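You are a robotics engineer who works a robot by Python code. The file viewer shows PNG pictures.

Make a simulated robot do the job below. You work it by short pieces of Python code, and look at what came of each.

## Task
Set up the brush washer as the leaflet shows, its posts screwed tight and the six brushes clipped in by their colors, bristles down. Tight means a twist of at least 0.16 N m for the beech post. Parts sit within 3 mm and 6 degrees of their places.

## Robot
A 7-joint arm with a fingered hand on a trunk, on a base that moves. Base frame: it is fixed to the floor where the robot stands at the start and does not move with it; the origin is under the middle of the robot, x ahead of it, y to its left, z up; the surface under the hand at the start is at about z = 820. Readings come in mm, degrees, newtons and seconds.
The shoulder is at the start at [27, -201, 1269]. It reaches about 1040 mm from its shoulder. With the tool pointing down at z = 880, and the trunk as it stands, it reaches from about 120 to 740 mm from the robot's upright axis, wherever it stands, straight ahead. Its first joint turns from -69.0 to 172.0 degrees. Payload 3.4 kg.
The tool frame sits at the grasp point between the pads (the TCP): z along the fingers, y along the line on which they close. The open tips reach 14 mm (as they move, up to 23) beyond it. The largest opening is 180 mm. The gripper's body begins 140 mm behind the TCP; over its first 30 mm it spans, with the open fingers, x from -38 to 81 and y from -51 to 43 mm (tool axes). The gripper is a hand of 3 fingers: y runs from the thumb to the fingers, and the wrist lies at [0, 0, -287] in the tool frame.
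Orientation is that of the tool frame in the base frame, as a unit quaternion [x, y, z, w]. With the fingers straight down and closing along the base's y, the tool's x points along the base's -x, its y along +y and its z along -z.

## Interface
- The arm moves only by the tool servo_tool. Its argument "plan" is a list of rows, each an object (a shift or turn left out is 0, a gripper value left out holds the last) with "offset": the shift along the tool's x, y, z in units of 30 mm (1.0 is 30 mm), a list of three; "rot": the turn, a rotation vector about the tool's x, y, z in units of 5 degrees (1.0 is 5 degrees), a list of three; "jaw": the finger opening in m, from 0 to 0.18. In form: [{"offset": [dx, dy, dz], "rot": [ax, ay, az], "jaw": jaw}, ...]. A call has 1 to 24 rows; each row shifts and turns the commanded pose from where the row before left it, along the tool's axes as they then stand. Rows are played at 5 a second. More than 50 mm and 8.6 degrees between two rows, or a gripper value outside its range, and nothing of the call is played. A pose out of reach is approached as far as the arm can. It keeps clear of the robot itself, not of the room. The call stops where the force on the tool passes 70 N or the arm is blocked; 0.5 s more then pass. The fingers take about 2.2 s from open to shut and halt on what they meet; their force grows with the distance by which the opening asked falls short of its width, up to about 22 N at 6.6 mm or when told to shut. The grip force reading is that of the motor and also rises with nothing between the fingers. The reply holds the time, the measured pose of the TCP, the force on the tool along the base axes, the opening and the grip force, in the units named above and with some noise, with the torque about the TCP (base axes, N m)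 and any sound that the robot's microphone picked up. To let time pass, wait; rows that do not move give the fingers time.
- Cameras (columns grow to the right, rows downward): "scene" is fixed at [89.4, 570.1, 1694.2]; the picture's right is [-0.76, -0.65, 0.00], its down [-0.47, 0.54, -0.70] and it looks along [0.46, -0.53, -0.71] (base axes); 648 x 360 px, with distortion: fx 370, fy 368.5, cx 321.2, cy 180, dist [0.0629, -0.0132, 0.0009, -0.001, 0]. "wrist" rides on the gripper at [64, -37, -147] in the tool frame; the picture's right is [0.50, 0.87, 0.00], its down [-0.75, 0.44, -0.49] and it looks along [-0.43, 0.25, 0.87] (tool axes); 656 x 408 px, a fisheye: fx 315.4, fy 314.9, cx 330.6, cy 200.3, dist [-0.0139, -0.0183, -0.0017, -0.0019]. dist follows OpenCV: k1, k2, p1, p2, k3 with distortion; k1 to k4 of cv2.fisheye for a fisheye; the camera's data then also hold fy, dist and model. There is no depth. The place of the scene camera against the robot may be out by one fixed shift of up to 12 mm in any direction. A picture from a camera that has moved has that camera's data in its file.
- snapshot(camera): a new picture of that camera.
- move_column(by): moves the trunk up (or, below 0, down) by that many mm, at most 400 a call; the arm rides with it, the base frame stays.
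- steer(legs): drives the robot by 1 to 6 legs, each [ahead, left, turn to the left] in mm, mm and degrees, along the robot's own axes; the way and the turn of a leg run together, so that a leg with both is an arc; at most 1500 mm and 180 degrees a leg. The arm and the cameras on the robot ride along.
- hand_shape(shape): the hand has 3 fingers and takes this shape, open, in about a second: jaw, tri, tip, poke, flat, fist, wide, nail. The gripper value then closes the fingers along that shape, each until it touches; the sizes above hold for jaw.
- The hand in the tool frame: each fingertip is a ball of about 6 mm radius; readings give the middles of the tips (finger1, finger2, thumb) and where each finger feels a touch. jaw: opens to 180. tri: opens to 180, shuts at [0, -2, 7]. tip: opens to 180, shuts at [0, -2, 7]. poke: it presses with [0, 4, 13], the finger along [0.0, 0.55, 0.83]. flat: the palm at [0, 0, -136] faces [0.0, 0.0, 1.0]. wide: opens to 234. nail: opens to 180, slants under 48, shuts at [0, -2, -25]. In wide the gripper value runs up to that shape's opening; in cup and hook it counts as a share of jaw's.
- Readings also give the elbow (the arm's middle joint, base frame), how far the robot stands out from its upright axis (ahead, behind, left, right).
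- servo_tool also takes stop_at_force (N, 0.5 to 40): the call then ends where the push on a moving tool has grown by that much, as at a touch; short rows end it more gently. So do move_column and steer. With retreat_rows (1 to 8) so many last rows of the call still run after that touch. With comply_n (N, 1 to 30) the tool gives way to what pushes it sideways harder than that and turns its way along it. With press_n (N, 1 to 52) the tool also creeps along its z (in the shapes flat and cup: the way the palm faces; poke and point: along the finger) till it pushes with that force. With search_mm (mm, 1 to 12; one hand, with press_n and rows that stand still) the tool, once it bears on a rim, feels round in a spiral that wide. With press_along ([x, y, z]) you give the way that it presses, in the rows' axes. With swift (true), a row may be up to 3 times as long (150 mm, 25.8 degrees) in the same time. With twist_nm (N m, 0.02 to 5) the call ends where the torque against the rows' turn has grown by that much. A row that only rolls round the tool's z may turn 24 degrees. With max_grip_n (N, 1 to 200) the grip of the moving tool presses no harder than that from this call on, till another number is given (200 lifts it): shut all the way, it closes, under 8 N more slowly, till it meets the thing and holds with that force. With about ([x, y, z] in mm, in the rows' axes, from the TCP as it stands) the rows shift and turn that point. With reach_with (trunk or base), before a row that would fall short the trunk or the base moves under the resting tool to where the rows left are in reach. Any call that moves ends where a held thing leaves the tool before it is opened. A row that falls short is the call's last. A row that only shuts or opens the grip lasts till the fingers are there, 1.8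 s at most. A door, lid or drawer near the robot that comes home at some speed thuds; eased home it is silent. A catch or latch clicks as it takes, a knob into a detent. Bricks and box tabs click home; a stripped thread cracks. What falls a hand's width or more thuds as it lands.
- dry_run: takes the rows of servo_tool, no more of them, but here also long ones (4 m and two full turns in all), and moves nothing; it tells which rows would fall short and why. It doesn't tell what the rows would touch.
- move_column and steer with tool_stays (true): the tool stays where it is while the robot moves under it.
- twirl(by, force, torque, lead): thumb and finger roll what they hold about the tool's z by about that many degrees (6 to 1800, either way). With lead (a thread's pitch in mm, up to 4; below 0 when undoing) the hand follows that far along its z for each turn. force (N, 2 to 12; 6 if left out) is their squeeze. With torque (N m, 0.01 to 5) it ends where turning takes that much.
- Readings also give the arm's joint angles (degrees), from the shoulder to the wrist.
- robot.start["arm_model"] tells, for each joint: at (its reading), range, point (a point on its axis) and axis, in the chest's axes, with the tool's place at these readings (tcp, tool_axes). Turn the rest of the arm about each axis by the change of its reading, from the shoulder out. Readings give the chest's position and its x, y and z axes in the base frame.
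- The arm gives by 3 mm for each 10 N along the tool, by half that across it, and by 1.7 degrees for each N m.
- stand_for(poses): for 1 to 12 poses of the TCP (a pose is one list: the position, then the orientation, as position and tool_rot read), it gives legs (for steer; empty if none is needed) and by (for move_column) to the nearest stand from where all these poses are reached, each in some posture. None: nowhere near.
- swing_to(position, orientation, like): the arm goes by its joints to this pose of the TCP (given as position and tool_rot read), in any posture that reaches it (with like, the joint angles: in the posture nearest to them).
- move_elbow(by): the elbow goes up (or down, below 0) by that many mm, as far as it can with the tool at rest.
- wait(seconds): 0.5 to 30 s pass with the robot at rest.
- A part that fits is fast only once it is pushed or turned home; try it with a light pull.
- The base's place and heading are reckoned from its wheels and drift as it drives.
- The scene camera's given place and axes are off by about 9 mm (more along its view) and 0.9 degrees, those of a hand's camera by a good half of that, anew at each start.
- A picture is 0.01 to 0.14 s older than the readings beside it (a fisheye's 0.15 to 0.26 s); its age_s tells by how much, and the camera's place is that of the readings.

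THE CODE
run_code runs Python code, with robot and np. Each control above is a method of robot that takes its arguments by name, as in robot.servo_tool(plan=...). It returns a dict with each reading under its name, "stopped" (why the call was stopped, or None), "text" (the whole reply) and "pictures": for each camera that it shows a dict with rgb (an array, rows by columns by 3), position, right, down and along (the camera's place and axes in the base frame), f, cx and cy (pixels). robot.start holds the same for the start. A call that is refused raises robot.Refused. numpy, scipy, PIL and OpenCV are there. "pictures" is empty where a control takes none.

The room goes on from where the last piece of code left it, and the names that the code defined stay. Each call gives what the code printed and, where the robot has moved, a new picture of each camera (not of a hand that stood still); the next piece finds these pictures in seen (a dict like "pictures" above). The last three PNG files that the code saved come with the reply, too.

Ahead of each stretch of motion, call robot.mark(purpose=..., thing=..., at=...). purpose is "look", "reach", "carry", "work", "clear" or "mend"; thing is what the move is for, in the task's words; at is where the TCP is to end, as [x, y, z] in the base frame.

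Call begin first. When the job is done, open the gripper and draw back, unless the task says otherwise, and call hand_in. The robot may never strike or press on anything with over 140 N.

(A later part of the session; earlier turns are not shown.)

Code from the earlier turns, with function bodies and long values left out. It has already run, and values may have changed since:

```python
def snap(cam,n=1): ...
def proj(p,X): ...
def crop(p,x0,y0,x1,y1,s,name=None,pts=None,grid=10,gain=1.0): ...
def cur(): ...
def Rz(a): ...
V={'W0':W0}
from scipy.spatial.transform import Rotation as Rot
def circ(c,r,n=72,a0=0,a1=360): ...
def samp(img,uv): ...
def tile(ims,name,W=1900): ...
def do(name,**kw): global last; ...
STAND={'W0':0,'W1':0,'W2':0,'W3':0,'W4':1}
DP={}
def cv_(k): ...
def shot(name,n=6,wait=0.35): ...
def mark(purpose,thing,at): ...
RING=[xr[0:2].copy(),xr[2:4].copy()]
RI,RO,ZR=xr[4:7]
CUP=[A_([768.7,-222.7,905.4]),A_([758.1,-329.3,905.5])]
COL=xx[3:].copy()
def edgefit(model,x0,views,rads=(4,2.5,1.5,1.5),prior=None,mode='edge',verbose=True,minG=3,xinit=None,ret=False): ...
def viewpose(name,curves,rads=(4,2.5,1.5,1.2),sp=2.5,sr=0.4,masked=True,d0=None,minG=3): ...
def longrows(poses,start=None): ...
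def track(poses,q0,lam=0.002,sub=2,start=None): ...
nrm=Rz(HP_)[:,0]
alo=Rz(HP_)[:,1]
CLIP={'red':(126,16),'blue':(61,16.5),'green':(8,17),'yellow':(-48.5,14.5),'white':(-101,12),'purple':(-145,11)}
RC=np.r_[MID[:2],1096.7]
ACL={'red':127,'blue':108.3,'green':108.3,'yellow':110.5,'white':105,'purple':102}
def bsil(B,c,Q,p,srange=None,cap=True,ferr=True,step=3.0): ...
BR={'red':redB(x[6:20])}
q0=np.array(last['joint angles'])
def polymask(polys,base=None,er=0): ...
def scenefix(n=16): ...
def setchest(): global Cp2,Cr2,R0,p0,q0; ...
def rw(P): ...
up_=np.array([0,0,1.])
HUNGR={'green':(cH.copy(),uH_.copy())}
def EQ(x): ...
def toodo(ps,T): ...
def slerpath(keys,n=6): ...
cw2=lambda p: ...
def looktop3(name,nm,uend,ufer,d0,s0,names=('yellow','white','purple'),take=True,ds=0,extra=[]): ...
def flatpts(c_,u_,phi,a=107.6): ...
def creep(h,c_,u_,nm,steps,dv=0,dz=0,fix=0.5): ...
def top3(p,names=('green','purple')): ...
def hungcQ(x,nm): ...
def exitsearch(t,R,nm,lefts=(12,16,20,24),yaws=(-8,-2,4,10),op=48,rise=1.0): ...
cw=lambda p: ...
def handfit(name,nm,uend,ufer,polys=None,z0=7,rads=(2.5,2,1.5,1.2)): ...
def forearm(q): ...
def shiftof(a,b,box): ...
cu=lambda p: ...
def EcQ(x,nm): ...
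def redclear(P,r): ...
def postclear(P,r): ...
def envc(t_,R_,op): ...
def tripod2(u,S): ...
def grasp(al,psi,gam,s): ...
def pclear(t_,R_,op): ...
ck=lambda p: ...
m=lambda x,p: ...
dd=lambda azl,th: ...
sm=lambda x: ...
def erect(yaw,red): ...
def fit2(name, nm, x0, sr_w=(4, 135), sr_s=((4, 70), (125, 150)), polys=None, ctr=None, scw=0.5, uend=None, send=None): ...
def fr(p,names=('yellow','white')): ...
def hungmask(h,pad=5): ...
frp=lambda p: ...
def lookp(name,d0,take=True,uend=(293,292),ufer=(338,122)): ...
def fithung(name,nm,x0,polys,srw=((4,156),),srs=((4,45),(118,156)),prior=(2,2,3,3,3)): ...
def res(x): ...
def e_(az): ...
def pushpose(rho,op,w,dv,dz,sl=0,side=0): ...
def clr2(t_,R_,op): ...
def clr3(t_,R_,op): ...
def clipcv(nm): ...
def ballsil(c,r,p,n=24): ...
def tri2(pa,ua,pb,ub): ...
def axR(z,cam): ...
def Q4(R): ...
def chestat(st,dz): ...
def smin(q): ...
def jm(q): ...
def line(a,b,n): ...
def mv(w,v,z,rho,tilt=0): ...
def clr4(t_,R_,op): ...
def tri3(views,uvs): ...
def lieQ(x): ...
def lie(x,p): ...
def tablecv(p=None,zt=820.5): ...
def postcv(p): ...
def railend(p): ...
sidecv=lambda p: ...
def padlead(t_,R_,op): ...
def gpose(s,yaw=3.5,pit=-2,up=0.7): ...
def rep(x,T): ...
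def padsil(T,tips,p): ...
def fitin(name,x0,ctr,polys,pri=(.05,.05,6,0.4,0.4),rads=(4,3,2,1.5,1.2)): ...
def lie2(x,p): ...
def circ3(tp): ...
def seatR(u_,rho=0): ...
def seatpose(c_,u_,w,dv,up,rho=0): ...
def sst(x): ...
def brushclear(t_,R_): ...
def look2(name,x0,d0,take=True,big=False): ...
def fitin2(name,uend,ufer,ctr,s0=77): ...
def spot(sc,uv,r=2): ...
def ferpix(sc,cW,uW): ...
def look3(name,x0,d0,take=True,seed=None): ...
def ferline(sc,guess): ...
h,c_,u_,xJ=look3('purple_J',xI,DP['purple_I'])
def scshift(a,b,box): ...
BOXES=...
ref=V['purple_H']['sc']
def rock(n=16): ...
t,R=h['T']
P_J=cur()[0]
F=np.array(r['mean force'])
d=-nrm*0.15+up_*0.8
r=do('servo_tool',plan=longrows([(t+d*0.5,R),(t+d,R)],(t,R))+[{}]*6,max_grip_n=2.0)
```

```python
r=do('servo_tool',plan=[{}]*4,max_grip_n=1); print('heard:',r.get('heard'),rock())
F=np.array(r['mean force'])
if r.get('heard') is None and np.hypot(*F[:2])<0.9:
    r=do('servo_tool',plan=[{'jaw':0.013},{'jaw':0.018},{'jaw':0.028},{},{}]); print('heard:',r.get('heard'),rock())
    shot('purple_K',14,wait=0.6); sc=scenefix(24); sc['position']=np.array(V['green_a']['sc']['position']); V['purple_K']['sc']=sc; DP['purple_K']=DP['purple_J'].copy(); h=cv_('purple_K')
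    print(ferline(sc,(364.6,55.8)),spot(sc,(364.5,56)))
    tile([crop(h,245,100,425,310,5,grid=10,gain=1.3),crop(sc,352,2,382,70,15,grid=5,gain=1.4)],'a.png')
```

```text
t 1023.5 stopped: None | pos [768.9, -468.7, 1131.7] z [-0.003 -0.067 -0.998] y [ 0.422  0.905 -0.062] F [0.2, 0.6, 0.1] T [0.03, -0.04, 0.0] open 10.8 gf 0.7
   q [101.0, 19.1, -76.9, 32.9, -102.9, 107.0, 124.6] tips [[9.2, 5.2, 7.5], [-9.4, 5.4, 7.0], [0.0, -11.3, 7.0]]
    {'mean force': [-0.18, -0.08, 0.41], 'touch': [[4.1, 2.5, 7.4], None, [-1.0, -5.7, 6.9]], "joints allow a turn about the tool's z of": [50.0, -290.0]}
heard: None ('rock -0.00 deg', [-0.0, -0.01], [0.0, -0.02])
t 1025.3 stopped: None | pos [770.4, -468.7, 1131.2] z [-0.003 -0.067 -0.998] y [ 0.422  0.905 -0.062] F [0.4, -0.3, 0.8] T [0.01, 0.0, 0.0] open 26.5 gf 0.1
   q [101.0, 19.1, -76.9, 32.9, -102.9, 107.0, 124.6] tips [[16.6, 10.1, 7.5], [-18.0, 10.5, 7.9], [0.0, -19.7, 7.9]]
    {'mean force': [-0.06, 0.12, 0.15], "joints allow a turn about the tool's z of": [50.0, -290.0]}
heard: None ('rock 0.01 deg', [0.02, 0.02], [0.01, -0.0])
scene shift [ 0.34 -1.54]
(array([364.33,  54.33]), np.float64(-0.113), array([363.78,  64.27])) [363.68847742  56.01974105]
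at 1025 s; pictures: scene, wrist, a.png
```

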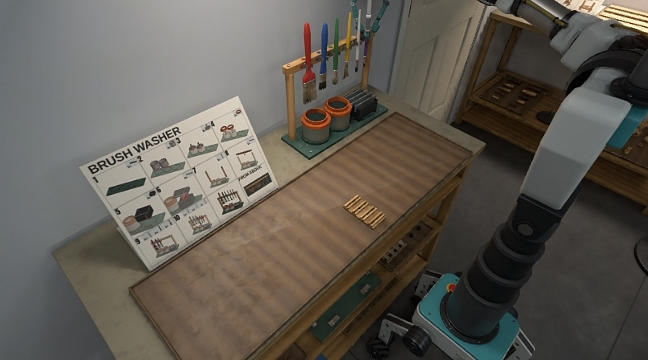

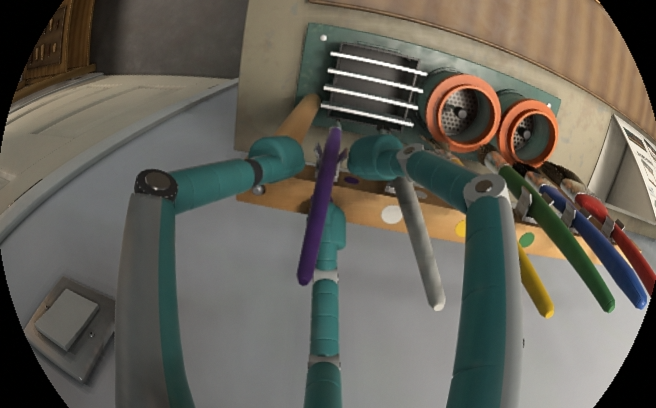

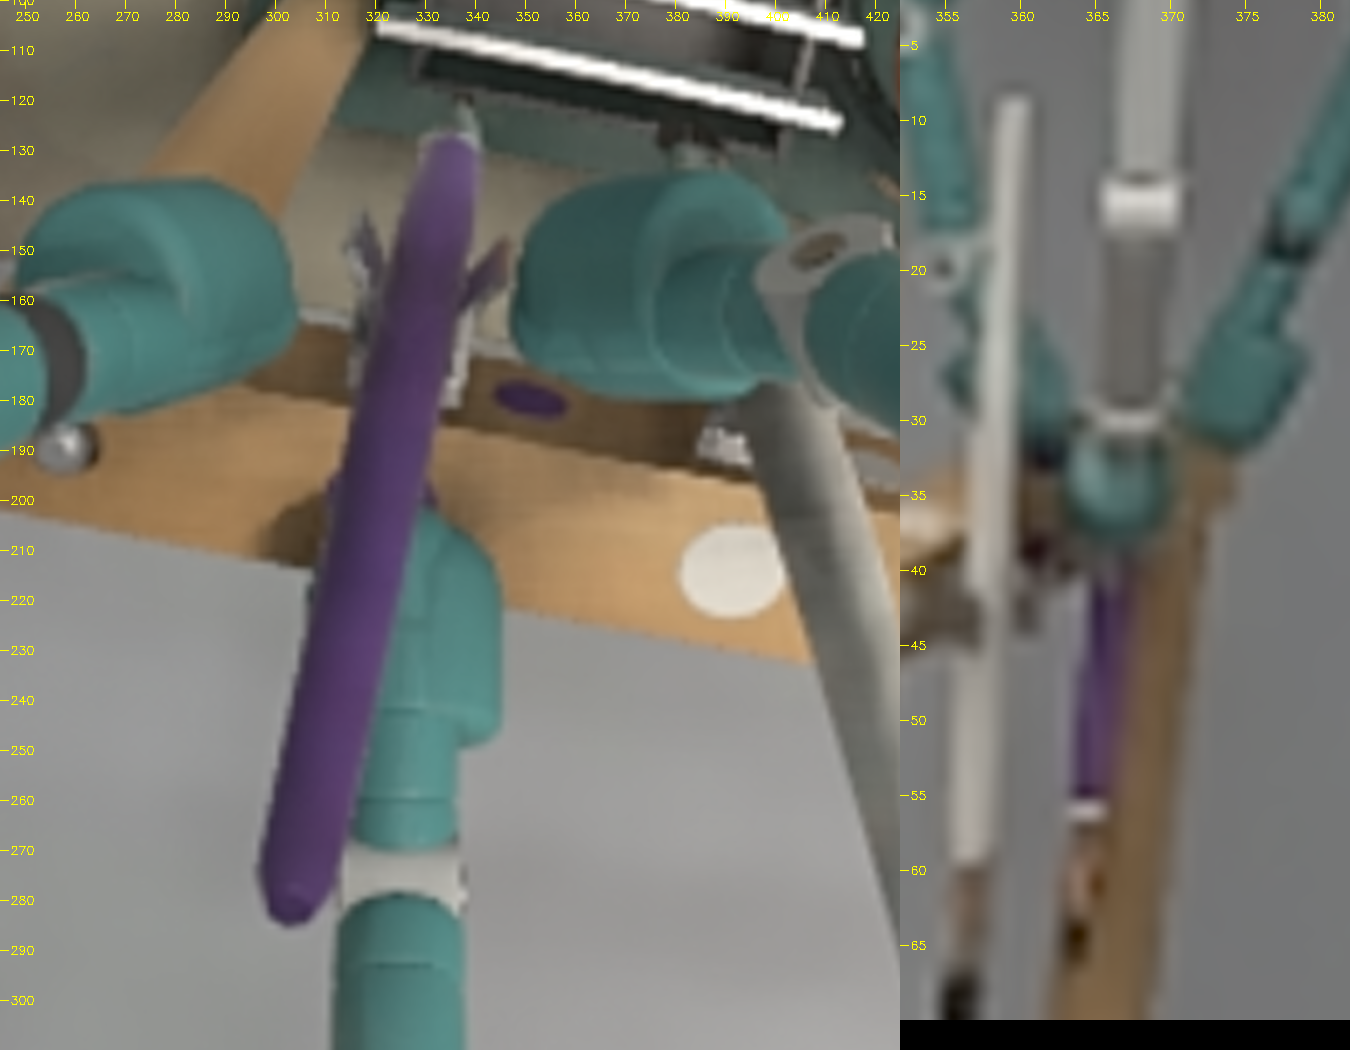

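```python
MK=[[(246,156),(258,136),(290,133),(306,158),(302,174),(262,190),(178,218),(198,408),(108,408),(120,200),(134,170),(160,167),(243,158)],[(345,162),(354,136),(392,131),(406,142),(424,141),(476,170),(506,178),(526,260),(526,408),(443,408),(458,290),(460,216),(406,184),(354,181)]]
cP,QP,uP=hungcQ([23,0,2.3,0.4,0.6],'purple'); HUNGR['purple']=(cP,uP); PURPLE_HUNG=True
V['purple_K']['mask']=polymask(MK+[[(324,198),(348,216),(348,250),(341,256),(345,408),(303,408),(306,216)]]+hungmask(h,4))
h=viewpose('purple_K',frp,rads=(3,2,1.5,1.2),sp=5,sr=0.6,minG=5,d0=DP['purple_J'])
xK,pw,psn=fithung('purple_K','purple',[23,0,2.3,0.4,0.6],MK,srs=((118,156),)); t,R=h['T']; print('TCP',(rw(t)-[0,CLIP['purple'][0],RC[2]]).round(1))
cP,QP,uP=hungcQ(xK,'purple'); HUNGR['purple']=(cP,uP); et=R.T@(cP-t); ut=R.T@uP; print('axis at tips',(et+ut*(7-et[2])/ut[2]).round(1))
tip0=t+R@[0,0,7.]; ax0=cP+uP*((tip0-cP)@uP)
def xp(up,w,v,lean,rho=0):
    R_=Rot.from_rotvec(-alo*np.radians(lean)).as_matrix()@R@Rz(rho); p=ax0+(tip0-ax0)*max(0,1-up/30)+uP*min(up,110)+up_*max(0,up-110)-nrm*w+alo*v; return p-R_@[0,0,7.],R_
KX=[(5,0,0,0),(16,0,0,0.5),(32,0,0,2),(50,0,0,4),(68,0,0,6.5),(86,0,0,9),(102,2,0,11.5),(114,12,2,13.5),(121,32,8,15),(122,60,20,15.5),(117,92,38,15),(108,122,60,13.5),(98,146,82,12),(90,162,100,11),(86,170,110,10)]
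OX=[33,37,38,38,40,42,44,46,50,55,60,60,60,60,60]
psX=[xp(*k) for k in KX]; mn={}
for i,(t_,R_) in enumerate(slerpath([(t,R)]+psX,2)):
    C=[envc(t_,R_,np.interp((i+1)/2+d,range(len(OX)+1),[27]+OX)) for d in (-1,0,1)]; c={k:min(q[k] for q in C) for k in C[0]}
    if i%2: print((i+1)/2,{k:c[k] for k in ('purple','white','yellow','green','rail')})
    for k in c: mn[k]=min(mn.get(k,999),c[k])
print(mn); setchest(); Qq,e=track(toodo(psX,(t,R)),q0); print(Qq[::2].round(0),e)
rows=longrows(psX,(t,R)); print(robot.dry_run(plan=rows)['text'])
```

```text
purple_K pose corr [-1.73 -4.88 -2.27  0.38 -0.38 -0.45]
[23.88  0.1   3.73 -1.37 -0.83 -2.27 -1.09] n 162 med 0.33
TCP [21.4  1.2 33.4]
axis at tips [ 1.5 -1.6  7. ]
1.0 {'purple': 7.7, 'white': 11.7, 'yellow': 46.0, 'green': 93.9, 'rail': 7.9}
2.0 {'purple': 11.4, 'white': 12.9, 'yellow': 47.5, 'green': 95.1, 'rail': 19.1}
3.0 {'purple': 14.5, 'white': 14.5, 'yellow': 50.2, 'green': 97.0, 'rail': 36.0}
4.0 {'purple': 15.6, 'white': 15.1, 'yellow': 54.9, 'green': 100.5, 'rail': 55.1}
5.0 {'purple': 16.1, 'white': 15.7, 'yellow': 56.7, 'green': 106.2, 'rail': 72.5}
6.0 {'purple': 17.4, 'white': 16.4, 'yellow': 57.2, 'green': 109.9, 'rail': 88.6}
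7.0 {'purple': 24.2, 'white': 20.7, 'yellow': 60.4, 'green': 111.8, 'rail': 103.4}
8.0 {'purple': 35.7, 'white': 32.6, 'yellow': 64.4, 'green': 113.9, 'rail': 116.2}
9.0 {'purple': 40.1, 'white': 44.8, 'yellow': 70.6, 'green': 116.3, 'rail': 127.1}
10.0 {'purple': 49.8, 'white': 45.5, 'yellow': 74.5, 'green': 119.7, 'rail': 138.5}
11.0 {'purple': 69.3, 'white': 55.9, 'yellow': 69.3, 'green': 113.0, 'rail': 140.6}
12.0 {'purple': 97.2, 'white': 77.6, 'yellow': 74.3, 'green': 106.8, 'rail': 141.6}
13.0 {'purple': 125.6, 'white': 102.5, 'yellow': 87.0, 'green': 105.9, 'rail': 144.2}
14.0 {'purple': 147.8, 'white': 121.8, 'yellow': 99.4, 'green': 108.5, 'rail': 147.6}
15.0 {'purple': 159.4, 'white': 132.3, 'yellow': 107.0, 'green': 111.2, 'rail': 149.8}
{'blue': 132.7, 'rail': 5.4, 'green': 93.8, 'yellow': 45.8, 'white': 11.4, 'purple': 7.5, 'red': 180.6, 'ring': 210.2, 'post': 35.2}
[[ 101.   19.  -77.   33. -103.  107.  125.]
 [ 102.   19.  -77.   31. -103.  107.  123.]
 [ 104.   21.  -76.   36. -103.  107.  126.]
 [ 107.   23.  -75.   42. -103.  107.  129.]
 [ 108.   27.  -74.   51. -103.  106.  133.]
 [ 108.   32.  -73.   66. -101.  109.  144.]
 [ 106.   33.  -72.   78.  -96.  112.  155.]
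 [ 105.   30.  -71.   83.  -93.  113.  164.]] 0.001416729448787388
every row is in reach
fingertips at the last pose, as now bent (base frame): [[599.0, -330.0, 1209.0], [630.0, -344.0, 1214.0], [601.0, -364.0, 1211.0]]
at 1025 s; pictures: scene, wrist
```

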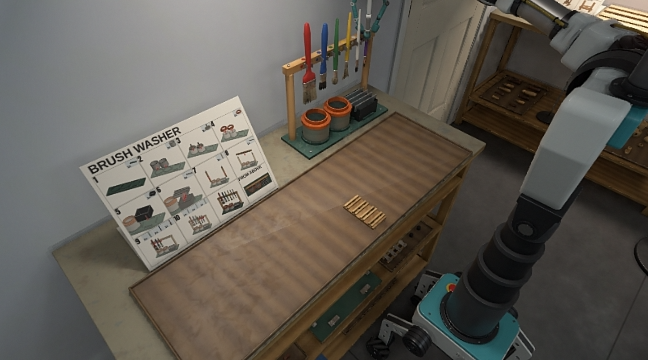

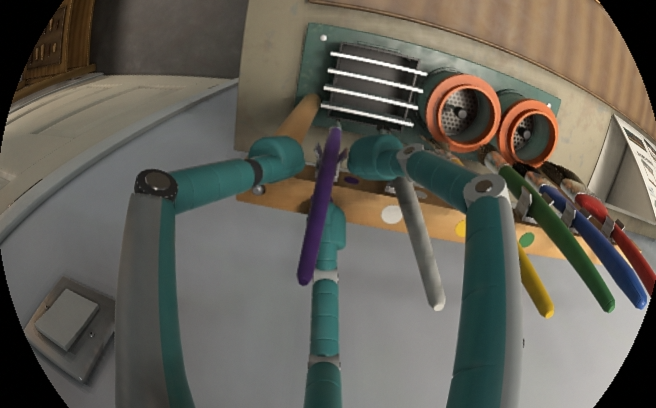

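```python
KX=KX[:10]+[(118,92,34,16),(112,120,50,16),(107,140,62,16),(105,148,67,16)]; OX=OX[:14]
psX=[xp(*k) for k in KX]; rows=longrows(psX,(t,R))
for r_,o in zip(rows,OX): r_['jaw']=o/1000
mark('clear','purple brush',toodo(psX,(t,R))[-1][0])
r=do('servo_tool',plan=rows,max_grip_n=200); print('heard:',r.get('heard'),rock())
shot('final_a',16,wait=0.8); sc=scenefix(24); sc['position']=np.array(V['green_a']['sc']['position']); V['final_a']['sc']=sc; DP['final_a']=DP['purple_K'].copy(); h=cv_('final_a')
tile([crop(h,170,0,620,330,4,grid=20,gain=1.2)],'a.png'); tile([crop(sc,270,0,410,165,8,grid=10,gain=1.4)],'b.png')
```

```text
t 1028.8 stopped: None | pos [626.3, -390.8, 1236.6] z [ 0.272 -0.09  -0.958] y [0.425 0.905 0.036] F [0.3, 0.5, -0.3] T [-0.01, 0.01, -0.01] open 58.5 gf 0.1
   q [117.2, 36.2, -87.0, 86.1, -85.9, 102.4, 162.2] tips [[30.5, 18.0, 8.0], [-30.8, 18.3, 7.5], [0.1, -36.9, 8.2]]
    {"joints allow a turn about the tool's z of": [10.0, -330.0]}
heard: None ('rock 0.01 deg', [0.01, 0.06], [0.0, 0.0])
scene shift [ 0.34 -1.52]
at 1029 s; pictures: scene, wrist, a.png, b.png
```

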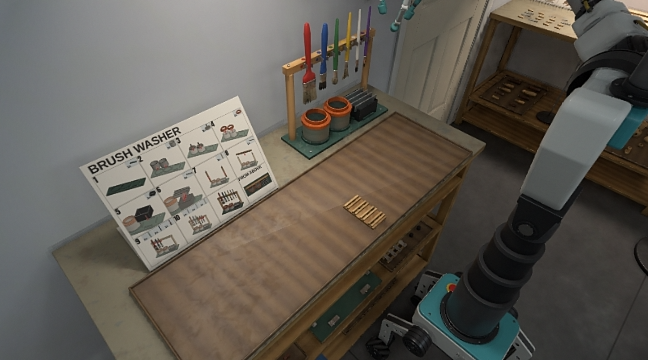

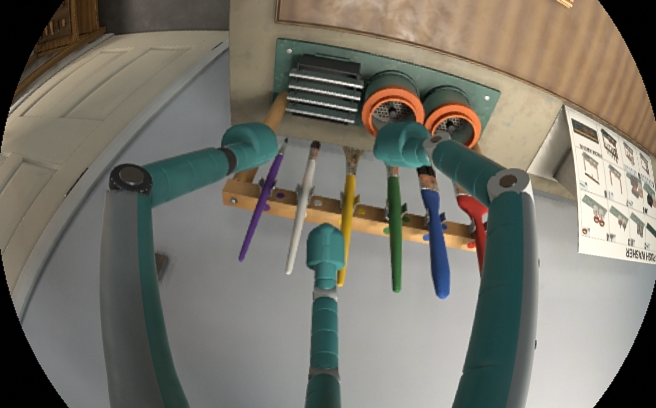

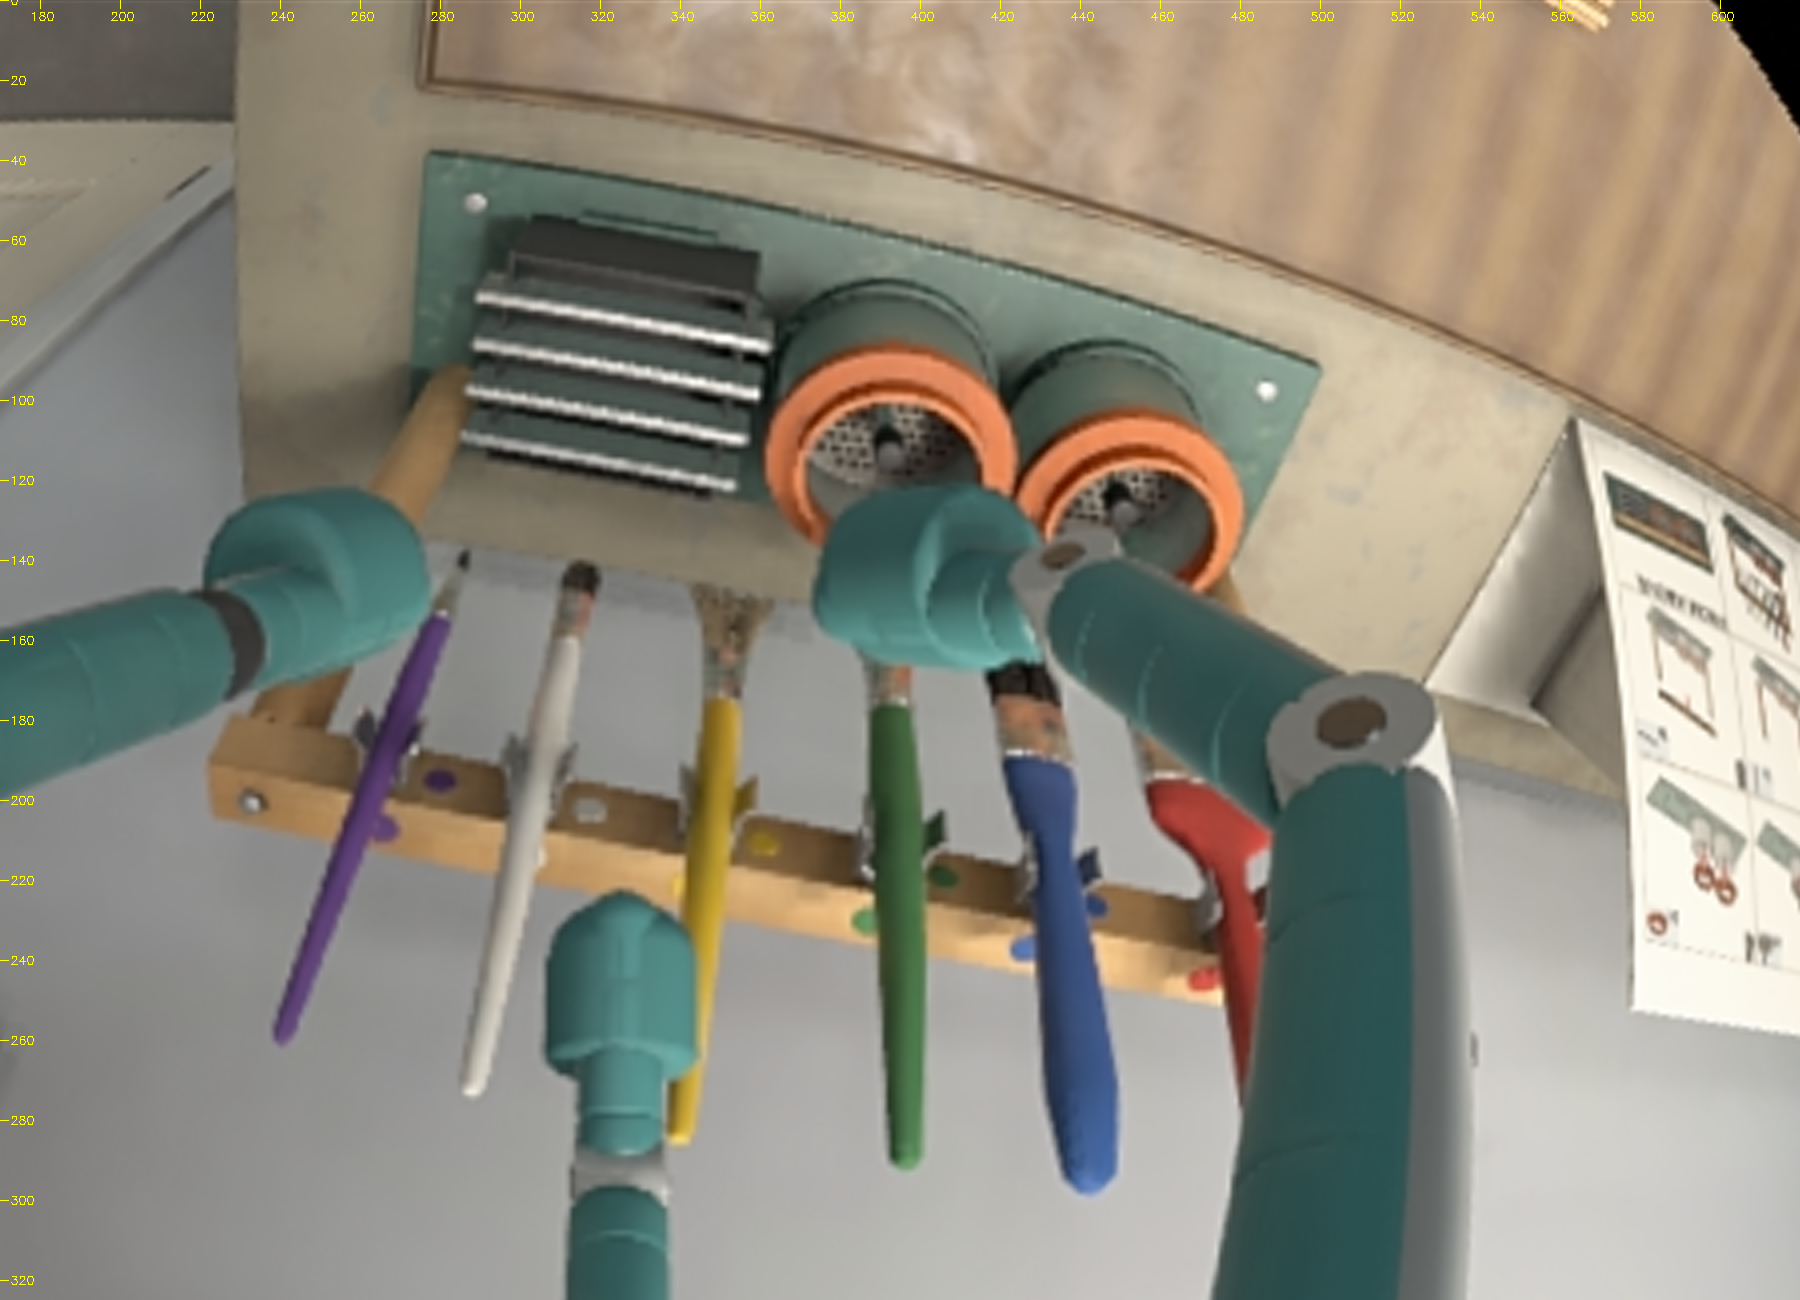

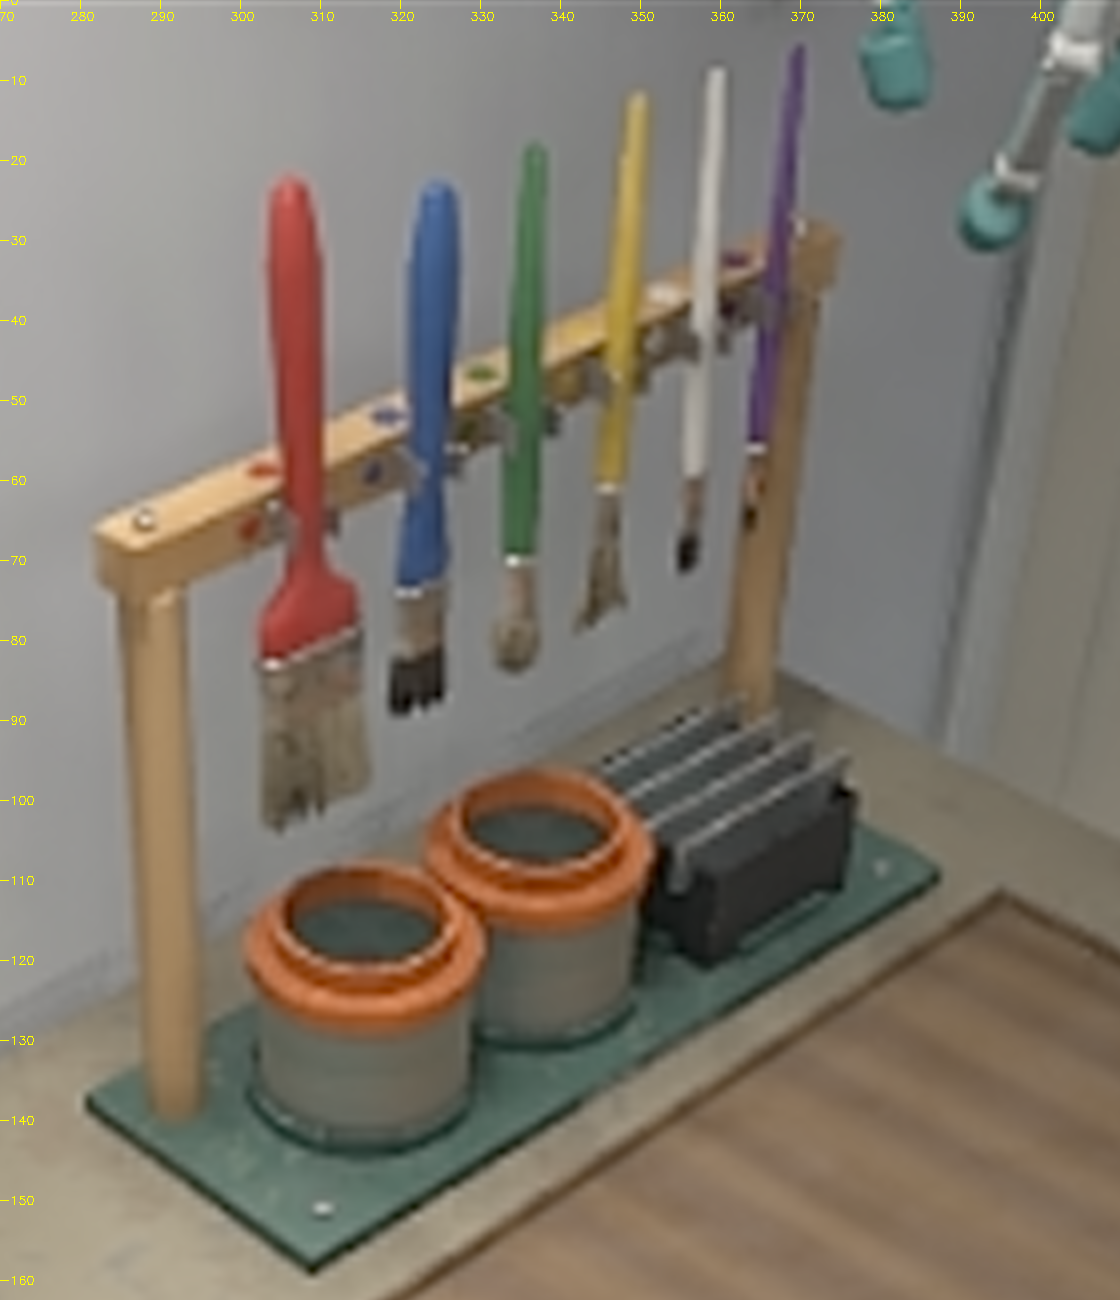

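```python
MF=[[(219,145),(230,124),(262,119),(280,145),(274,160),(232,176),(152,208),(176,408),(95,408),(100,190),(110,164),(135,162),(215,146)],[(371,150),(380,126),(415,119),(430,132),(450,131),(500,166),(532,174),(540,260),(530,408),(450,408),(476,290),(486,206),(430,168),(378,163)],[(325,220),(346,234),(346,268),(340,272),(342,408),(308,408),(312,272),(304,268),(304,234)]]
V['final_a']['mask']=polymask(MF+hungmask(h,3)); h=viewpose('final_a',frp,rads=(4,3,2,1.5,1.2),sp=5,sr=0.6,minG=5,d0=DP['purple_K'])
hK=cv_('purple_K'); hK['mask']=polymask(MK); hF=dict(h); hF['mask']=polymask(MF); s2=dict(sc); s2['mask']=np.ones(sc['rgb'].shape[:2],np.float32); rg,dn=np.array(sc['right']),np.array(sc['down'])
for nm in ('purple','white','yellow','green'):
    def m(x,p):
        c,Q,u=hungcQ(x,nm); c=c-u*(BR[nm]['a']-ACL[nm]); sf=BR[nm]['f'][0][0]
        if p['model']=='fisheye': return bsil(BR[nm],c,Q,p,srange=(4,sf-4),step=2)
        return bsil(BR[nm],c+x[5]*rg+x[6]*dn,Q,p,srange=(4,85),step=4,ferr=False)+bsil(BR[nm],c+x[5]*rg+x[6]*dn,Q,p,srange=(125,sf-4),step=4,ferr=False,cap=False)
    print(nm,end=' '); x=edgefit(m,[23.3,0,1.5,0,0,-2,0],[hF,s2]+([hK] if nm=='purple' else []),rads=(3,2,1.5,1.2),prior=[2,2,3,3,3,.7,1.5],minG=4)
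print('purple vs its earlier hung place (px)',{n:scshift(V['purple_t']['sc'],sc,b).tolist() for n,b in {'ferrule':(360,50,369,69)}.items()})
print('box/slats before vs after the fall (px)',{n:scshift(V['purple_u']['sc'],sc,b).tolist() for n,b in {'slats':(345,86,378,104),'slat ends':(346,98,360,113),'box':(353,104,378,122),'collarB':(323,95,352,117),'collarA':(300,107,331,130),'plate':(300,145,330,160)}.items()})
print(CUP)
ims=[]
for k in ('purple_H','purple_K','final_a'):
    q=cv_(k)
    for i in (0,1):
        uv=proj(q,[*CUP[i][:2],865])[0]; ims.append(crop(q,uv[0]-20,uv[1]-20,uv[0]+20,uv[1]+20,12,grid=5,gain=1.5,pts=proj(q,np.array([[*CUP[i][:2],z] for z in np.arange(845,886,5.)]))))
tile(ims,'a.png',W=1500)
```

```text
final_a pose corr [-1.48 -0.07 -1.03 -0.03 -0.65 -0.48]
purple [21.26  0.24  0.25 -1.49 -0.78 -0.14 -1.03] n 367 med 0.3
white [25.62  0.62  1.55 -1.97  1.16 -2.45 -0.11] n 229 med 0.19
yellow [25.16 -0.39  2.04  0.42  0.67 -1.83 -0.27] n 186 med 0.25
green [25.78 -0.12  1.16  0.19  0.21 -1.52  0.24] n 255 med 0.2
purple vs its earlier hung place (px) {'ferrule': [0.01, 0.01]}
box/slats before vs after the fall (px) {'slats': [0.01, -0.05], 'slat ends': [0.01, -0.03], 'box': [0.02, 0.01], 'collarB': [-0.02, 0.0], 'collarA': [-0.03, 0.0], 'plate': [0.01, -0.01]}
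[array([ 768.5, -223.5,  905.4]), array([ 758.1, -329.3,  905.5])]
at 1029 s; pictures: a.png
```

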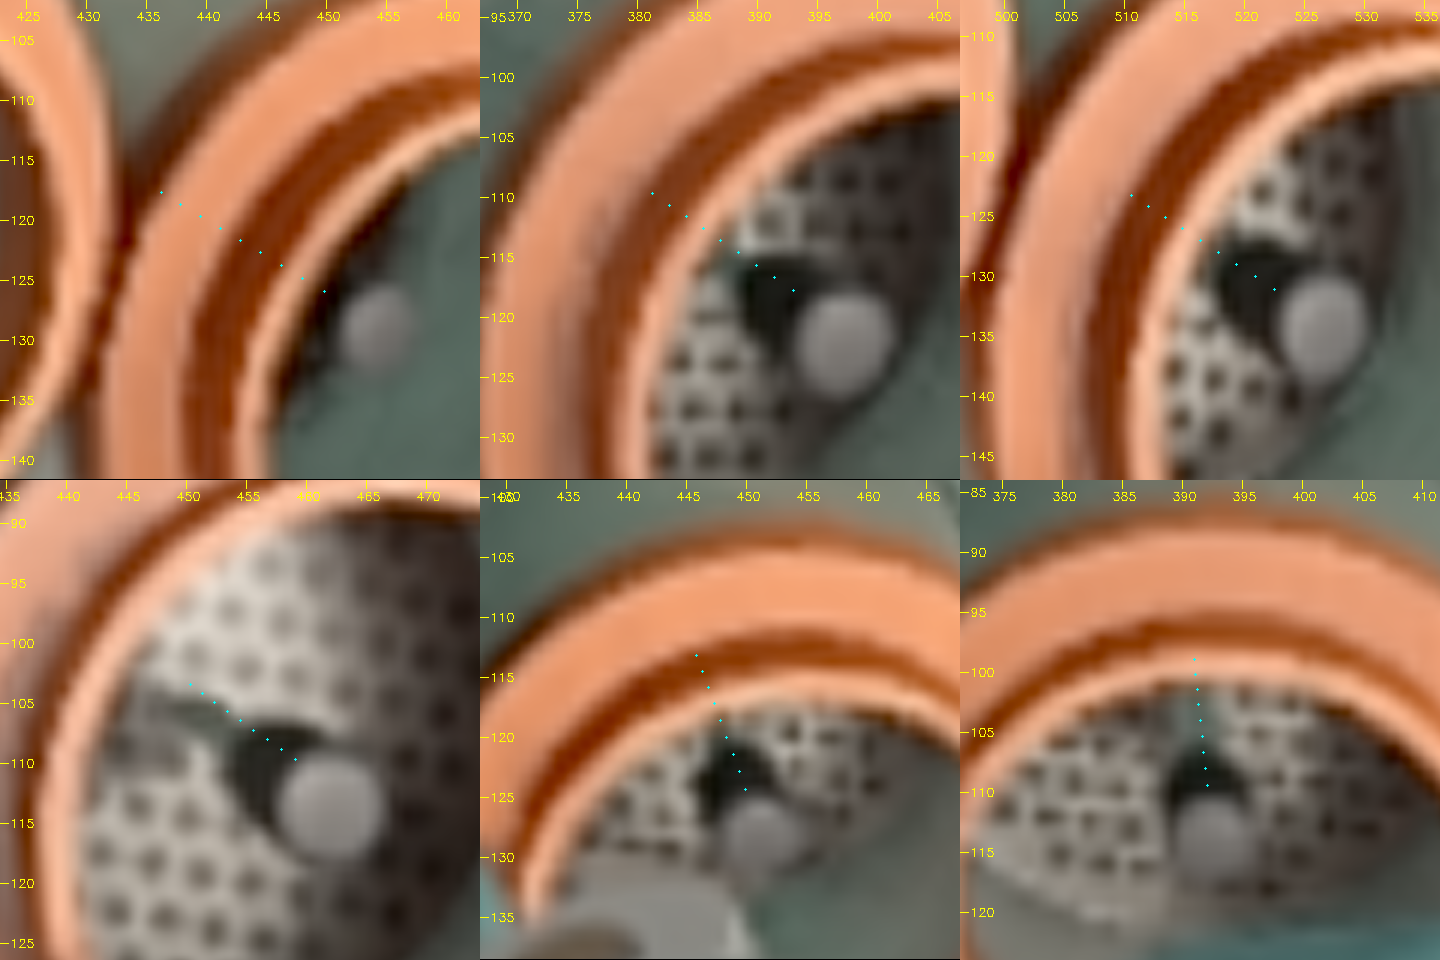

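```python
vs=[cv_(k) for k in ('purple_H','purple_K','final_a')]
for i,uv in enumerate([[(454.3,129.2),(526.5,134.2),(451.2,128.4)],[(397.1,122.3),(461.9,113.8),(392.6,114.2)]]):
    X,e=tri3(vs,uv); cc=edgefit(lambda x,p:[circ((x[0],x[1],921.5),COL[1],60)],CUP[i][:2],vs,rads=(2,1.5,1.2),prior=[2,2],verbose=False,minG=5)
    print(i,'knob',X.round(1),'off cup',(X[:2]-CUP[i][:2]).round(1),'off collar',(X[:2]-cc).round(1),e)
r=robot.wait(seconds=2); last=r; print(r.get('heard'),r['mean force']); s=snap('scene',12)
print({n:scshift(sc,s,b).tolist() for n,b in {'purple':(360,50,369,69),**BOXES}.items()})
tile([crop(s,70,85,290,280,8,grid=0,gain=1.0)],'a.png')
```

```text
0 knob [ 769.  -223.7  898.1] off cup [ 0.5 -0.2] off collar [1.  0.1] [[0.0, -0.1], [-0.0, 0.0], [-0.1, 0.1]]
1 knob [ 760.7 -328.6  897.2] off cup [2.6 0.7] off collar [2.3 0.6] [[-0.1, -0.1], [0.2, 0.0], [-0.1, 0.0]]
None [0.18, 0.17, -0.23]
{'purple': [-0.01, -0.0], 'red top': [-0.01, -0.0], 'green top': [-0.01, 0.0], 'red tip': [0.0, -0.01], 'white tip': [-0.01, 0.01], 'cup': [0.0, 0.0], 'rail end': [0.01, -0.01]}
at 1031 s; pictures: scene, wrist, a.png
```

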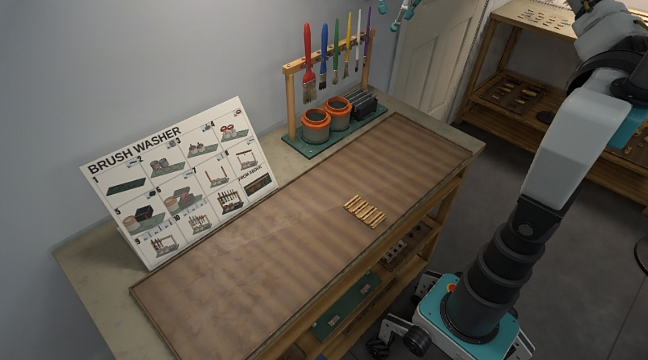

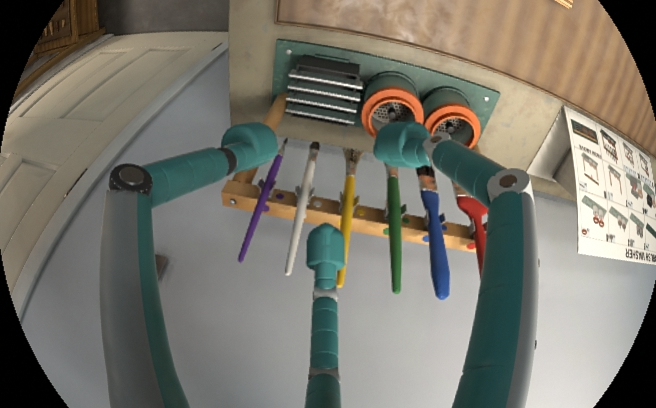

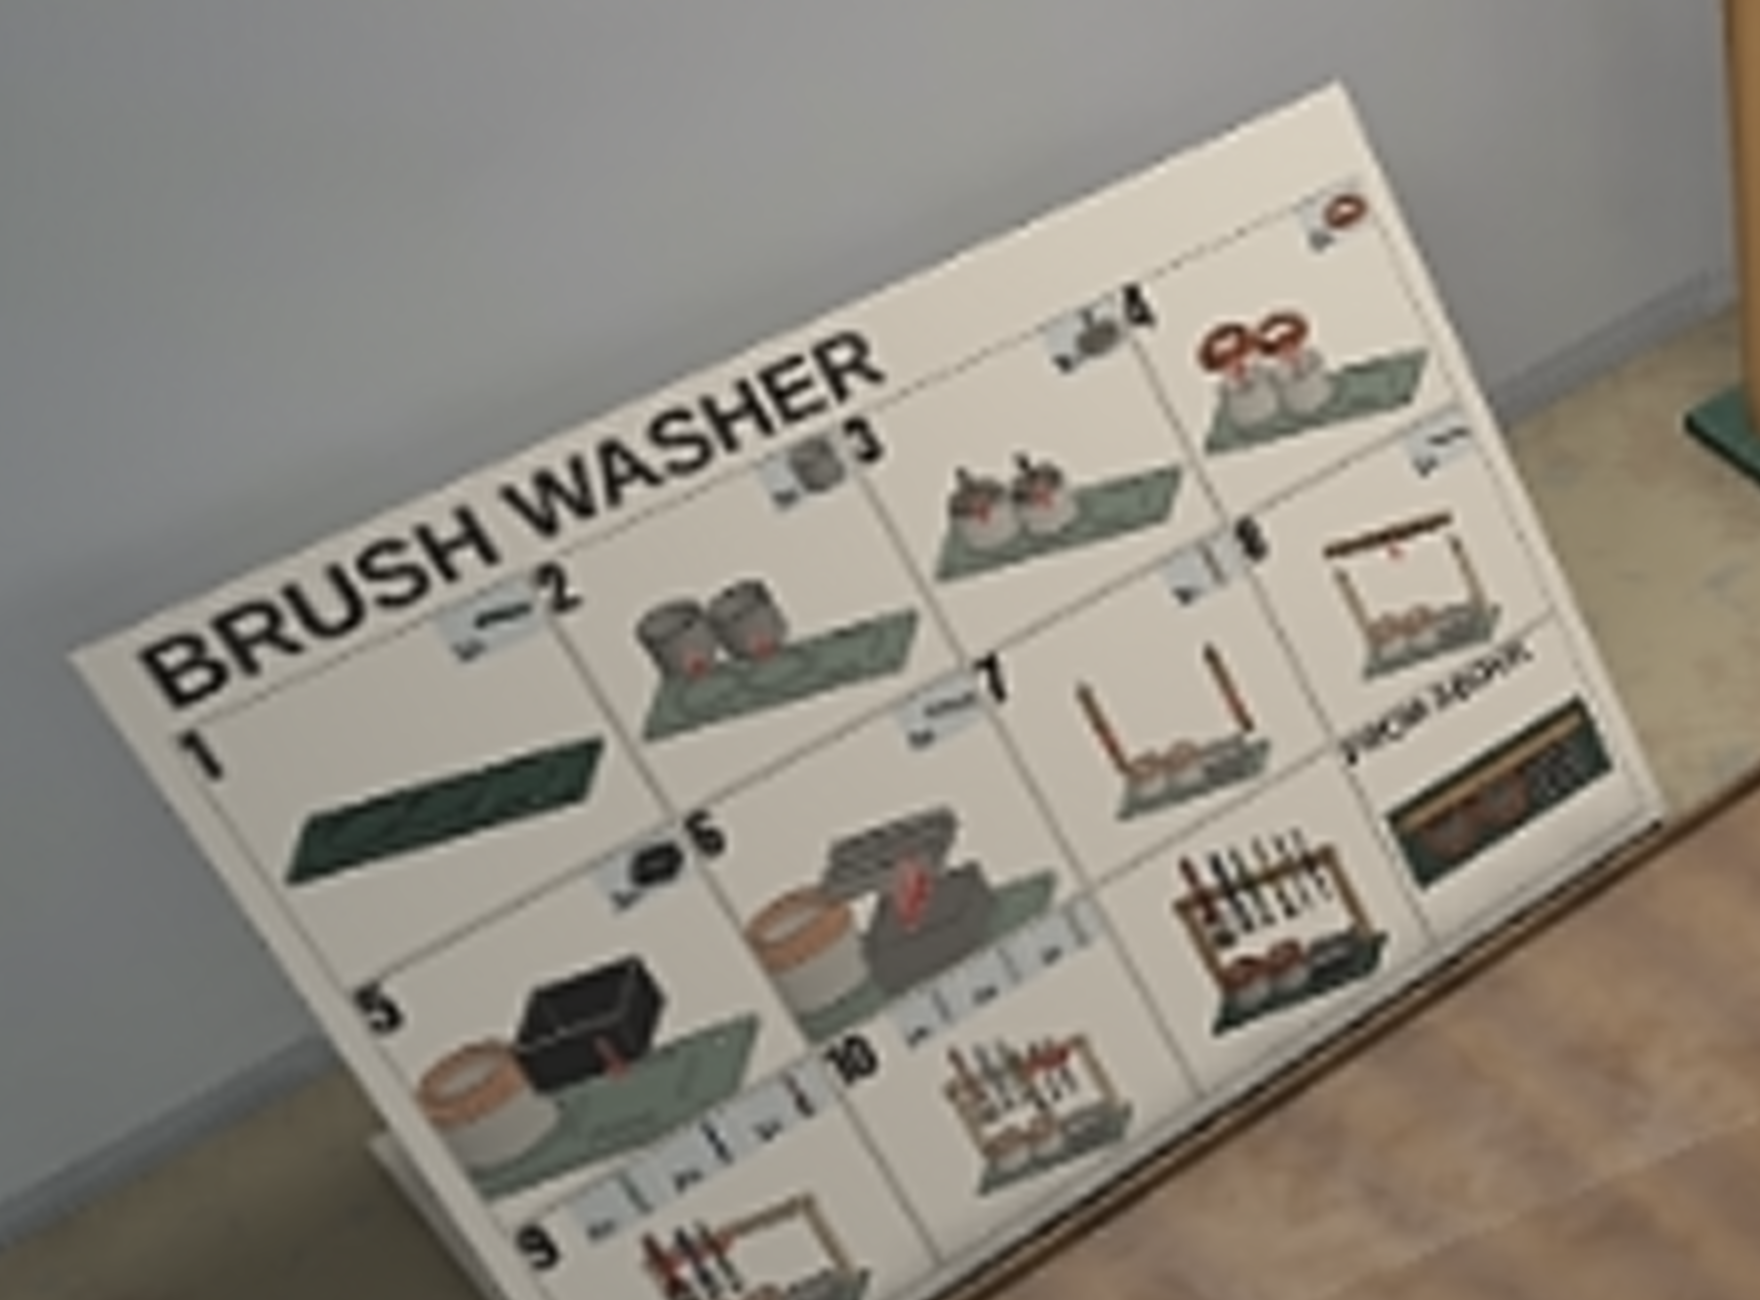

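```python
print('RING',RING,'RI',RI,'RO',RO,'COL',COL,'CUP',CUP)
print([k for k in V if 'siev' in k.lower() or k.startswith('S')][:40])
names=[k for k in V if k in DP and k in STAND and any(k.startswith(n) for n in ('purple','white','yellow','green','final','blue','red'))]
good=[]
for k in names:
    try: q=cv_(k)
    except Exception: continue
    P=np.array([*CUP[1][:2],897.5]); uv=proj(q,P)[0]; d=q['position']-P; ang=np.degrees(np.arccos(d[2]/np.linalg.norm(d)))
    if 20<uv[0]<636 and 20<uv[1]<388 and ang<32 and (P-q['position'])@q['along']>0: good.append((k,uv.round(0),round(ang),round(np.linalg.norm(d))))
print(good)
```

```text
RING [array([ 768.3879612 , -222.97377952]), array([ 757.9258211 , -329.75879804])] RI 47.671015718129 RO 51.74068706264978 COL [38.89804857 35.73160787 50.40563632 13.07043412] CUP [array([ 768.5, -223.5,  905.4]), array([ 758.1, -329.3,  905.5])]
['sieveA_a', 'sieveA_g', 'sieveA_g2', 'sieveA_g3', 'sieveA_h', 'sieveA_s', 'sieveB_a', 'sieveB_g', 'sieveB_h', 'sieveB_s']
[('blue_i', array([258., 373.]), 31, 337), ('green_i', array([203., 350.]), 28, 337), ('green_j', array([193., 385.]), 26, 321), ('green_r', array([296., 118.]), 10, 391), ('green_s', array([281., 126.]), 10, 385), ('green_t', array([278., 128.]), 10, 386), ('green_u', array([278., 127.]), 10, 387), ('green_y', array([272., 275.]), 32, 215), ('green_C', array([292., 112.]), 11, 386), ('green_D', array([288., 115.]), 11, 387), ('green_E', array([284., 117.]), 11, 387), ('green_H', array([285., 117.]), 12, 387), ('yellow_o', array([154., 325.]), 30, 332), ('yellow_p', array([143., 359.]), 28, 318), ('yellow_q', array([143., 358.]), 29, 320), ('yellow_y', array([226., 172.]), 29, 300), ('yellow_z', array([319., 163.]), 15, 403), ('yellow_A', array([316., 157.]), 15, 403), ('yellow_B',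 array([318., 165.]), 16, 403), ('yellow_C', array([319., 165.]), 16, 403), ('yellow_D', array([319., 163.]), 16, 403), ('yellow_E', array([315., 122.]), 13, 444), ('white_s', array([298., 125.]), 22, 255), ('white_t', array([298., 125.]), 22, 256), ('white_u', array([313., 138.]), 24, 262), ('white_v', array([314.,  86.]), 9, 390), ('white_w', array([316.,  82.]), 8, 390), ('white_x', array([281., 162.]), 24, 422), ('white_y', array([282., 171.]), 24, 422), ('white_z', array([290., 177.]), 24, 424), ('white_A', array([288., 174.]), 25, 423), ('white_B', array([285., 128.]), 20, 463), ('purple_a', array([387.,  28.]), 13, 447), ('purple_o', array([341., 126.]), 23, 404), ('purple_p', array([468., 142.]), 31, 431), ('purple_q', array([475., 104.]), 25, 404), ('purple_r', array([479.,  92.]), 24, 401), ('purple_t', array([492.,  72.]), 25, 390), ('purple_u', array([477., 193.]), 29, 413), ('purple_v', array([482., 194.]), 29, 406), ('purple_I', array([462., 127.]), 24, 414), ('purple_J', array([462., 113.]), 23, 414), ('purple_K', array([462., 112.]), 23, 414), ('final_a', array([392., 113.]), 29, 526)]
at 1031 s; pictures: none, as the robot has not moved
```

```python
ims=[]; res_={}
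for k in ('green_r','green_E','green_H','yellow_E','white_w','white_B','purple_a','purple_o','purple_q','purple_r','purple_t','purple_u','purple_I','purple_K','final_a'):
    q=dict(cv_(k)); mk_=q.get('mask')
    cc=edgefit(lambda x,p:[circ((x[0],x[1],921.5),COL[1],80),circ((x[0],x[1],921.5),COL[0],80)],CUP[1][:2],[q],rads=(2,1.5,1.2),prior=[2,2],verbose=False,minG=6)
    q.pop('mask',None); best=None
    for s0 in ([0,0],[2.4,0.6]):
        kn=edgefit(lambda x,p:[circ((x[0],x[1],897.7),6.0,28)],cc+s0,[q],rads=(2.5,1.5,1.2),prior=[4,4],verbose=False,minG=4)
        uv=proj(q,circ((*kn,897.7),4.5,20)); g=np.asarray(q['rgb'],np.float32).mean(2); v_=samp(g,uv[None])[0].std()
        if best is None or v_<best[0]: best=(v_,kn)
    kn=best[1]; res_[k]=kn-cc; print(k,'knob - collar',(kn-cc).round(1),'collar - cup',(cc-CUP[1][:2]).round(1))
    uv=proj(q,[*kn,897.7])[0]; ims.append(crop(q,uv[0]-16,uv[1]-16,uv[0]+16,uv[1]+16,10,grid=0,gain=1.5,pts=np.vstack([proj(q,circ((*kn,897.7),6.0,20)),proj(q,[*cc,897.7])])))
tile(ims,'a.png',W=1620)
```

```text
green_r knob - collar [-0.9  1.5] collar - cup [0.6 0.7]
green_E knob - collar [-0.8  0.3] collar - cup [-0.9  0.7]
green_H knob - collar [ 1.3 -2.5] collar - cup [0.2 0.8]
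yellow_E knob - collar [1.4 1.1] collar - cup [0.4 1. ]
white_w knob - collar [1.9 1.7] collar - cup [0.4 0.5]
white_B knob - collar [1.  2.1] collar - cup [-0.2 -2.5]
purple_a knob - collar [1.2 1.1] collar - cup [-0.1  0. ]
purple_o knob - collar [-2.3 -0.6] collar - cup [0.  0.4]
purple_q knob - collar [2.1 0.7] collar - cup [ 0.2 -0.1]
purple_r knob - collar [2.5 0.6] collar - cup [ 0.1 -0. ]
purple_t knob - collar [2.4 0.7] collar - cup [ 0.1 -0.1]
purple_u knob - collar [1.8 1.1] collar - cup [-0.2 -0. ]
purple_I knob - collar [2.  0.7] collar - cup [ 0.2 -0.1]
purple_K knob - collar [2.3 0.5] collar - cup [ 0.3 -0.2]
final_a knob - collar [ 2.  -0.4] collar - cup [-0.1  0.2]
at 1031 s; pictures: a.png
```

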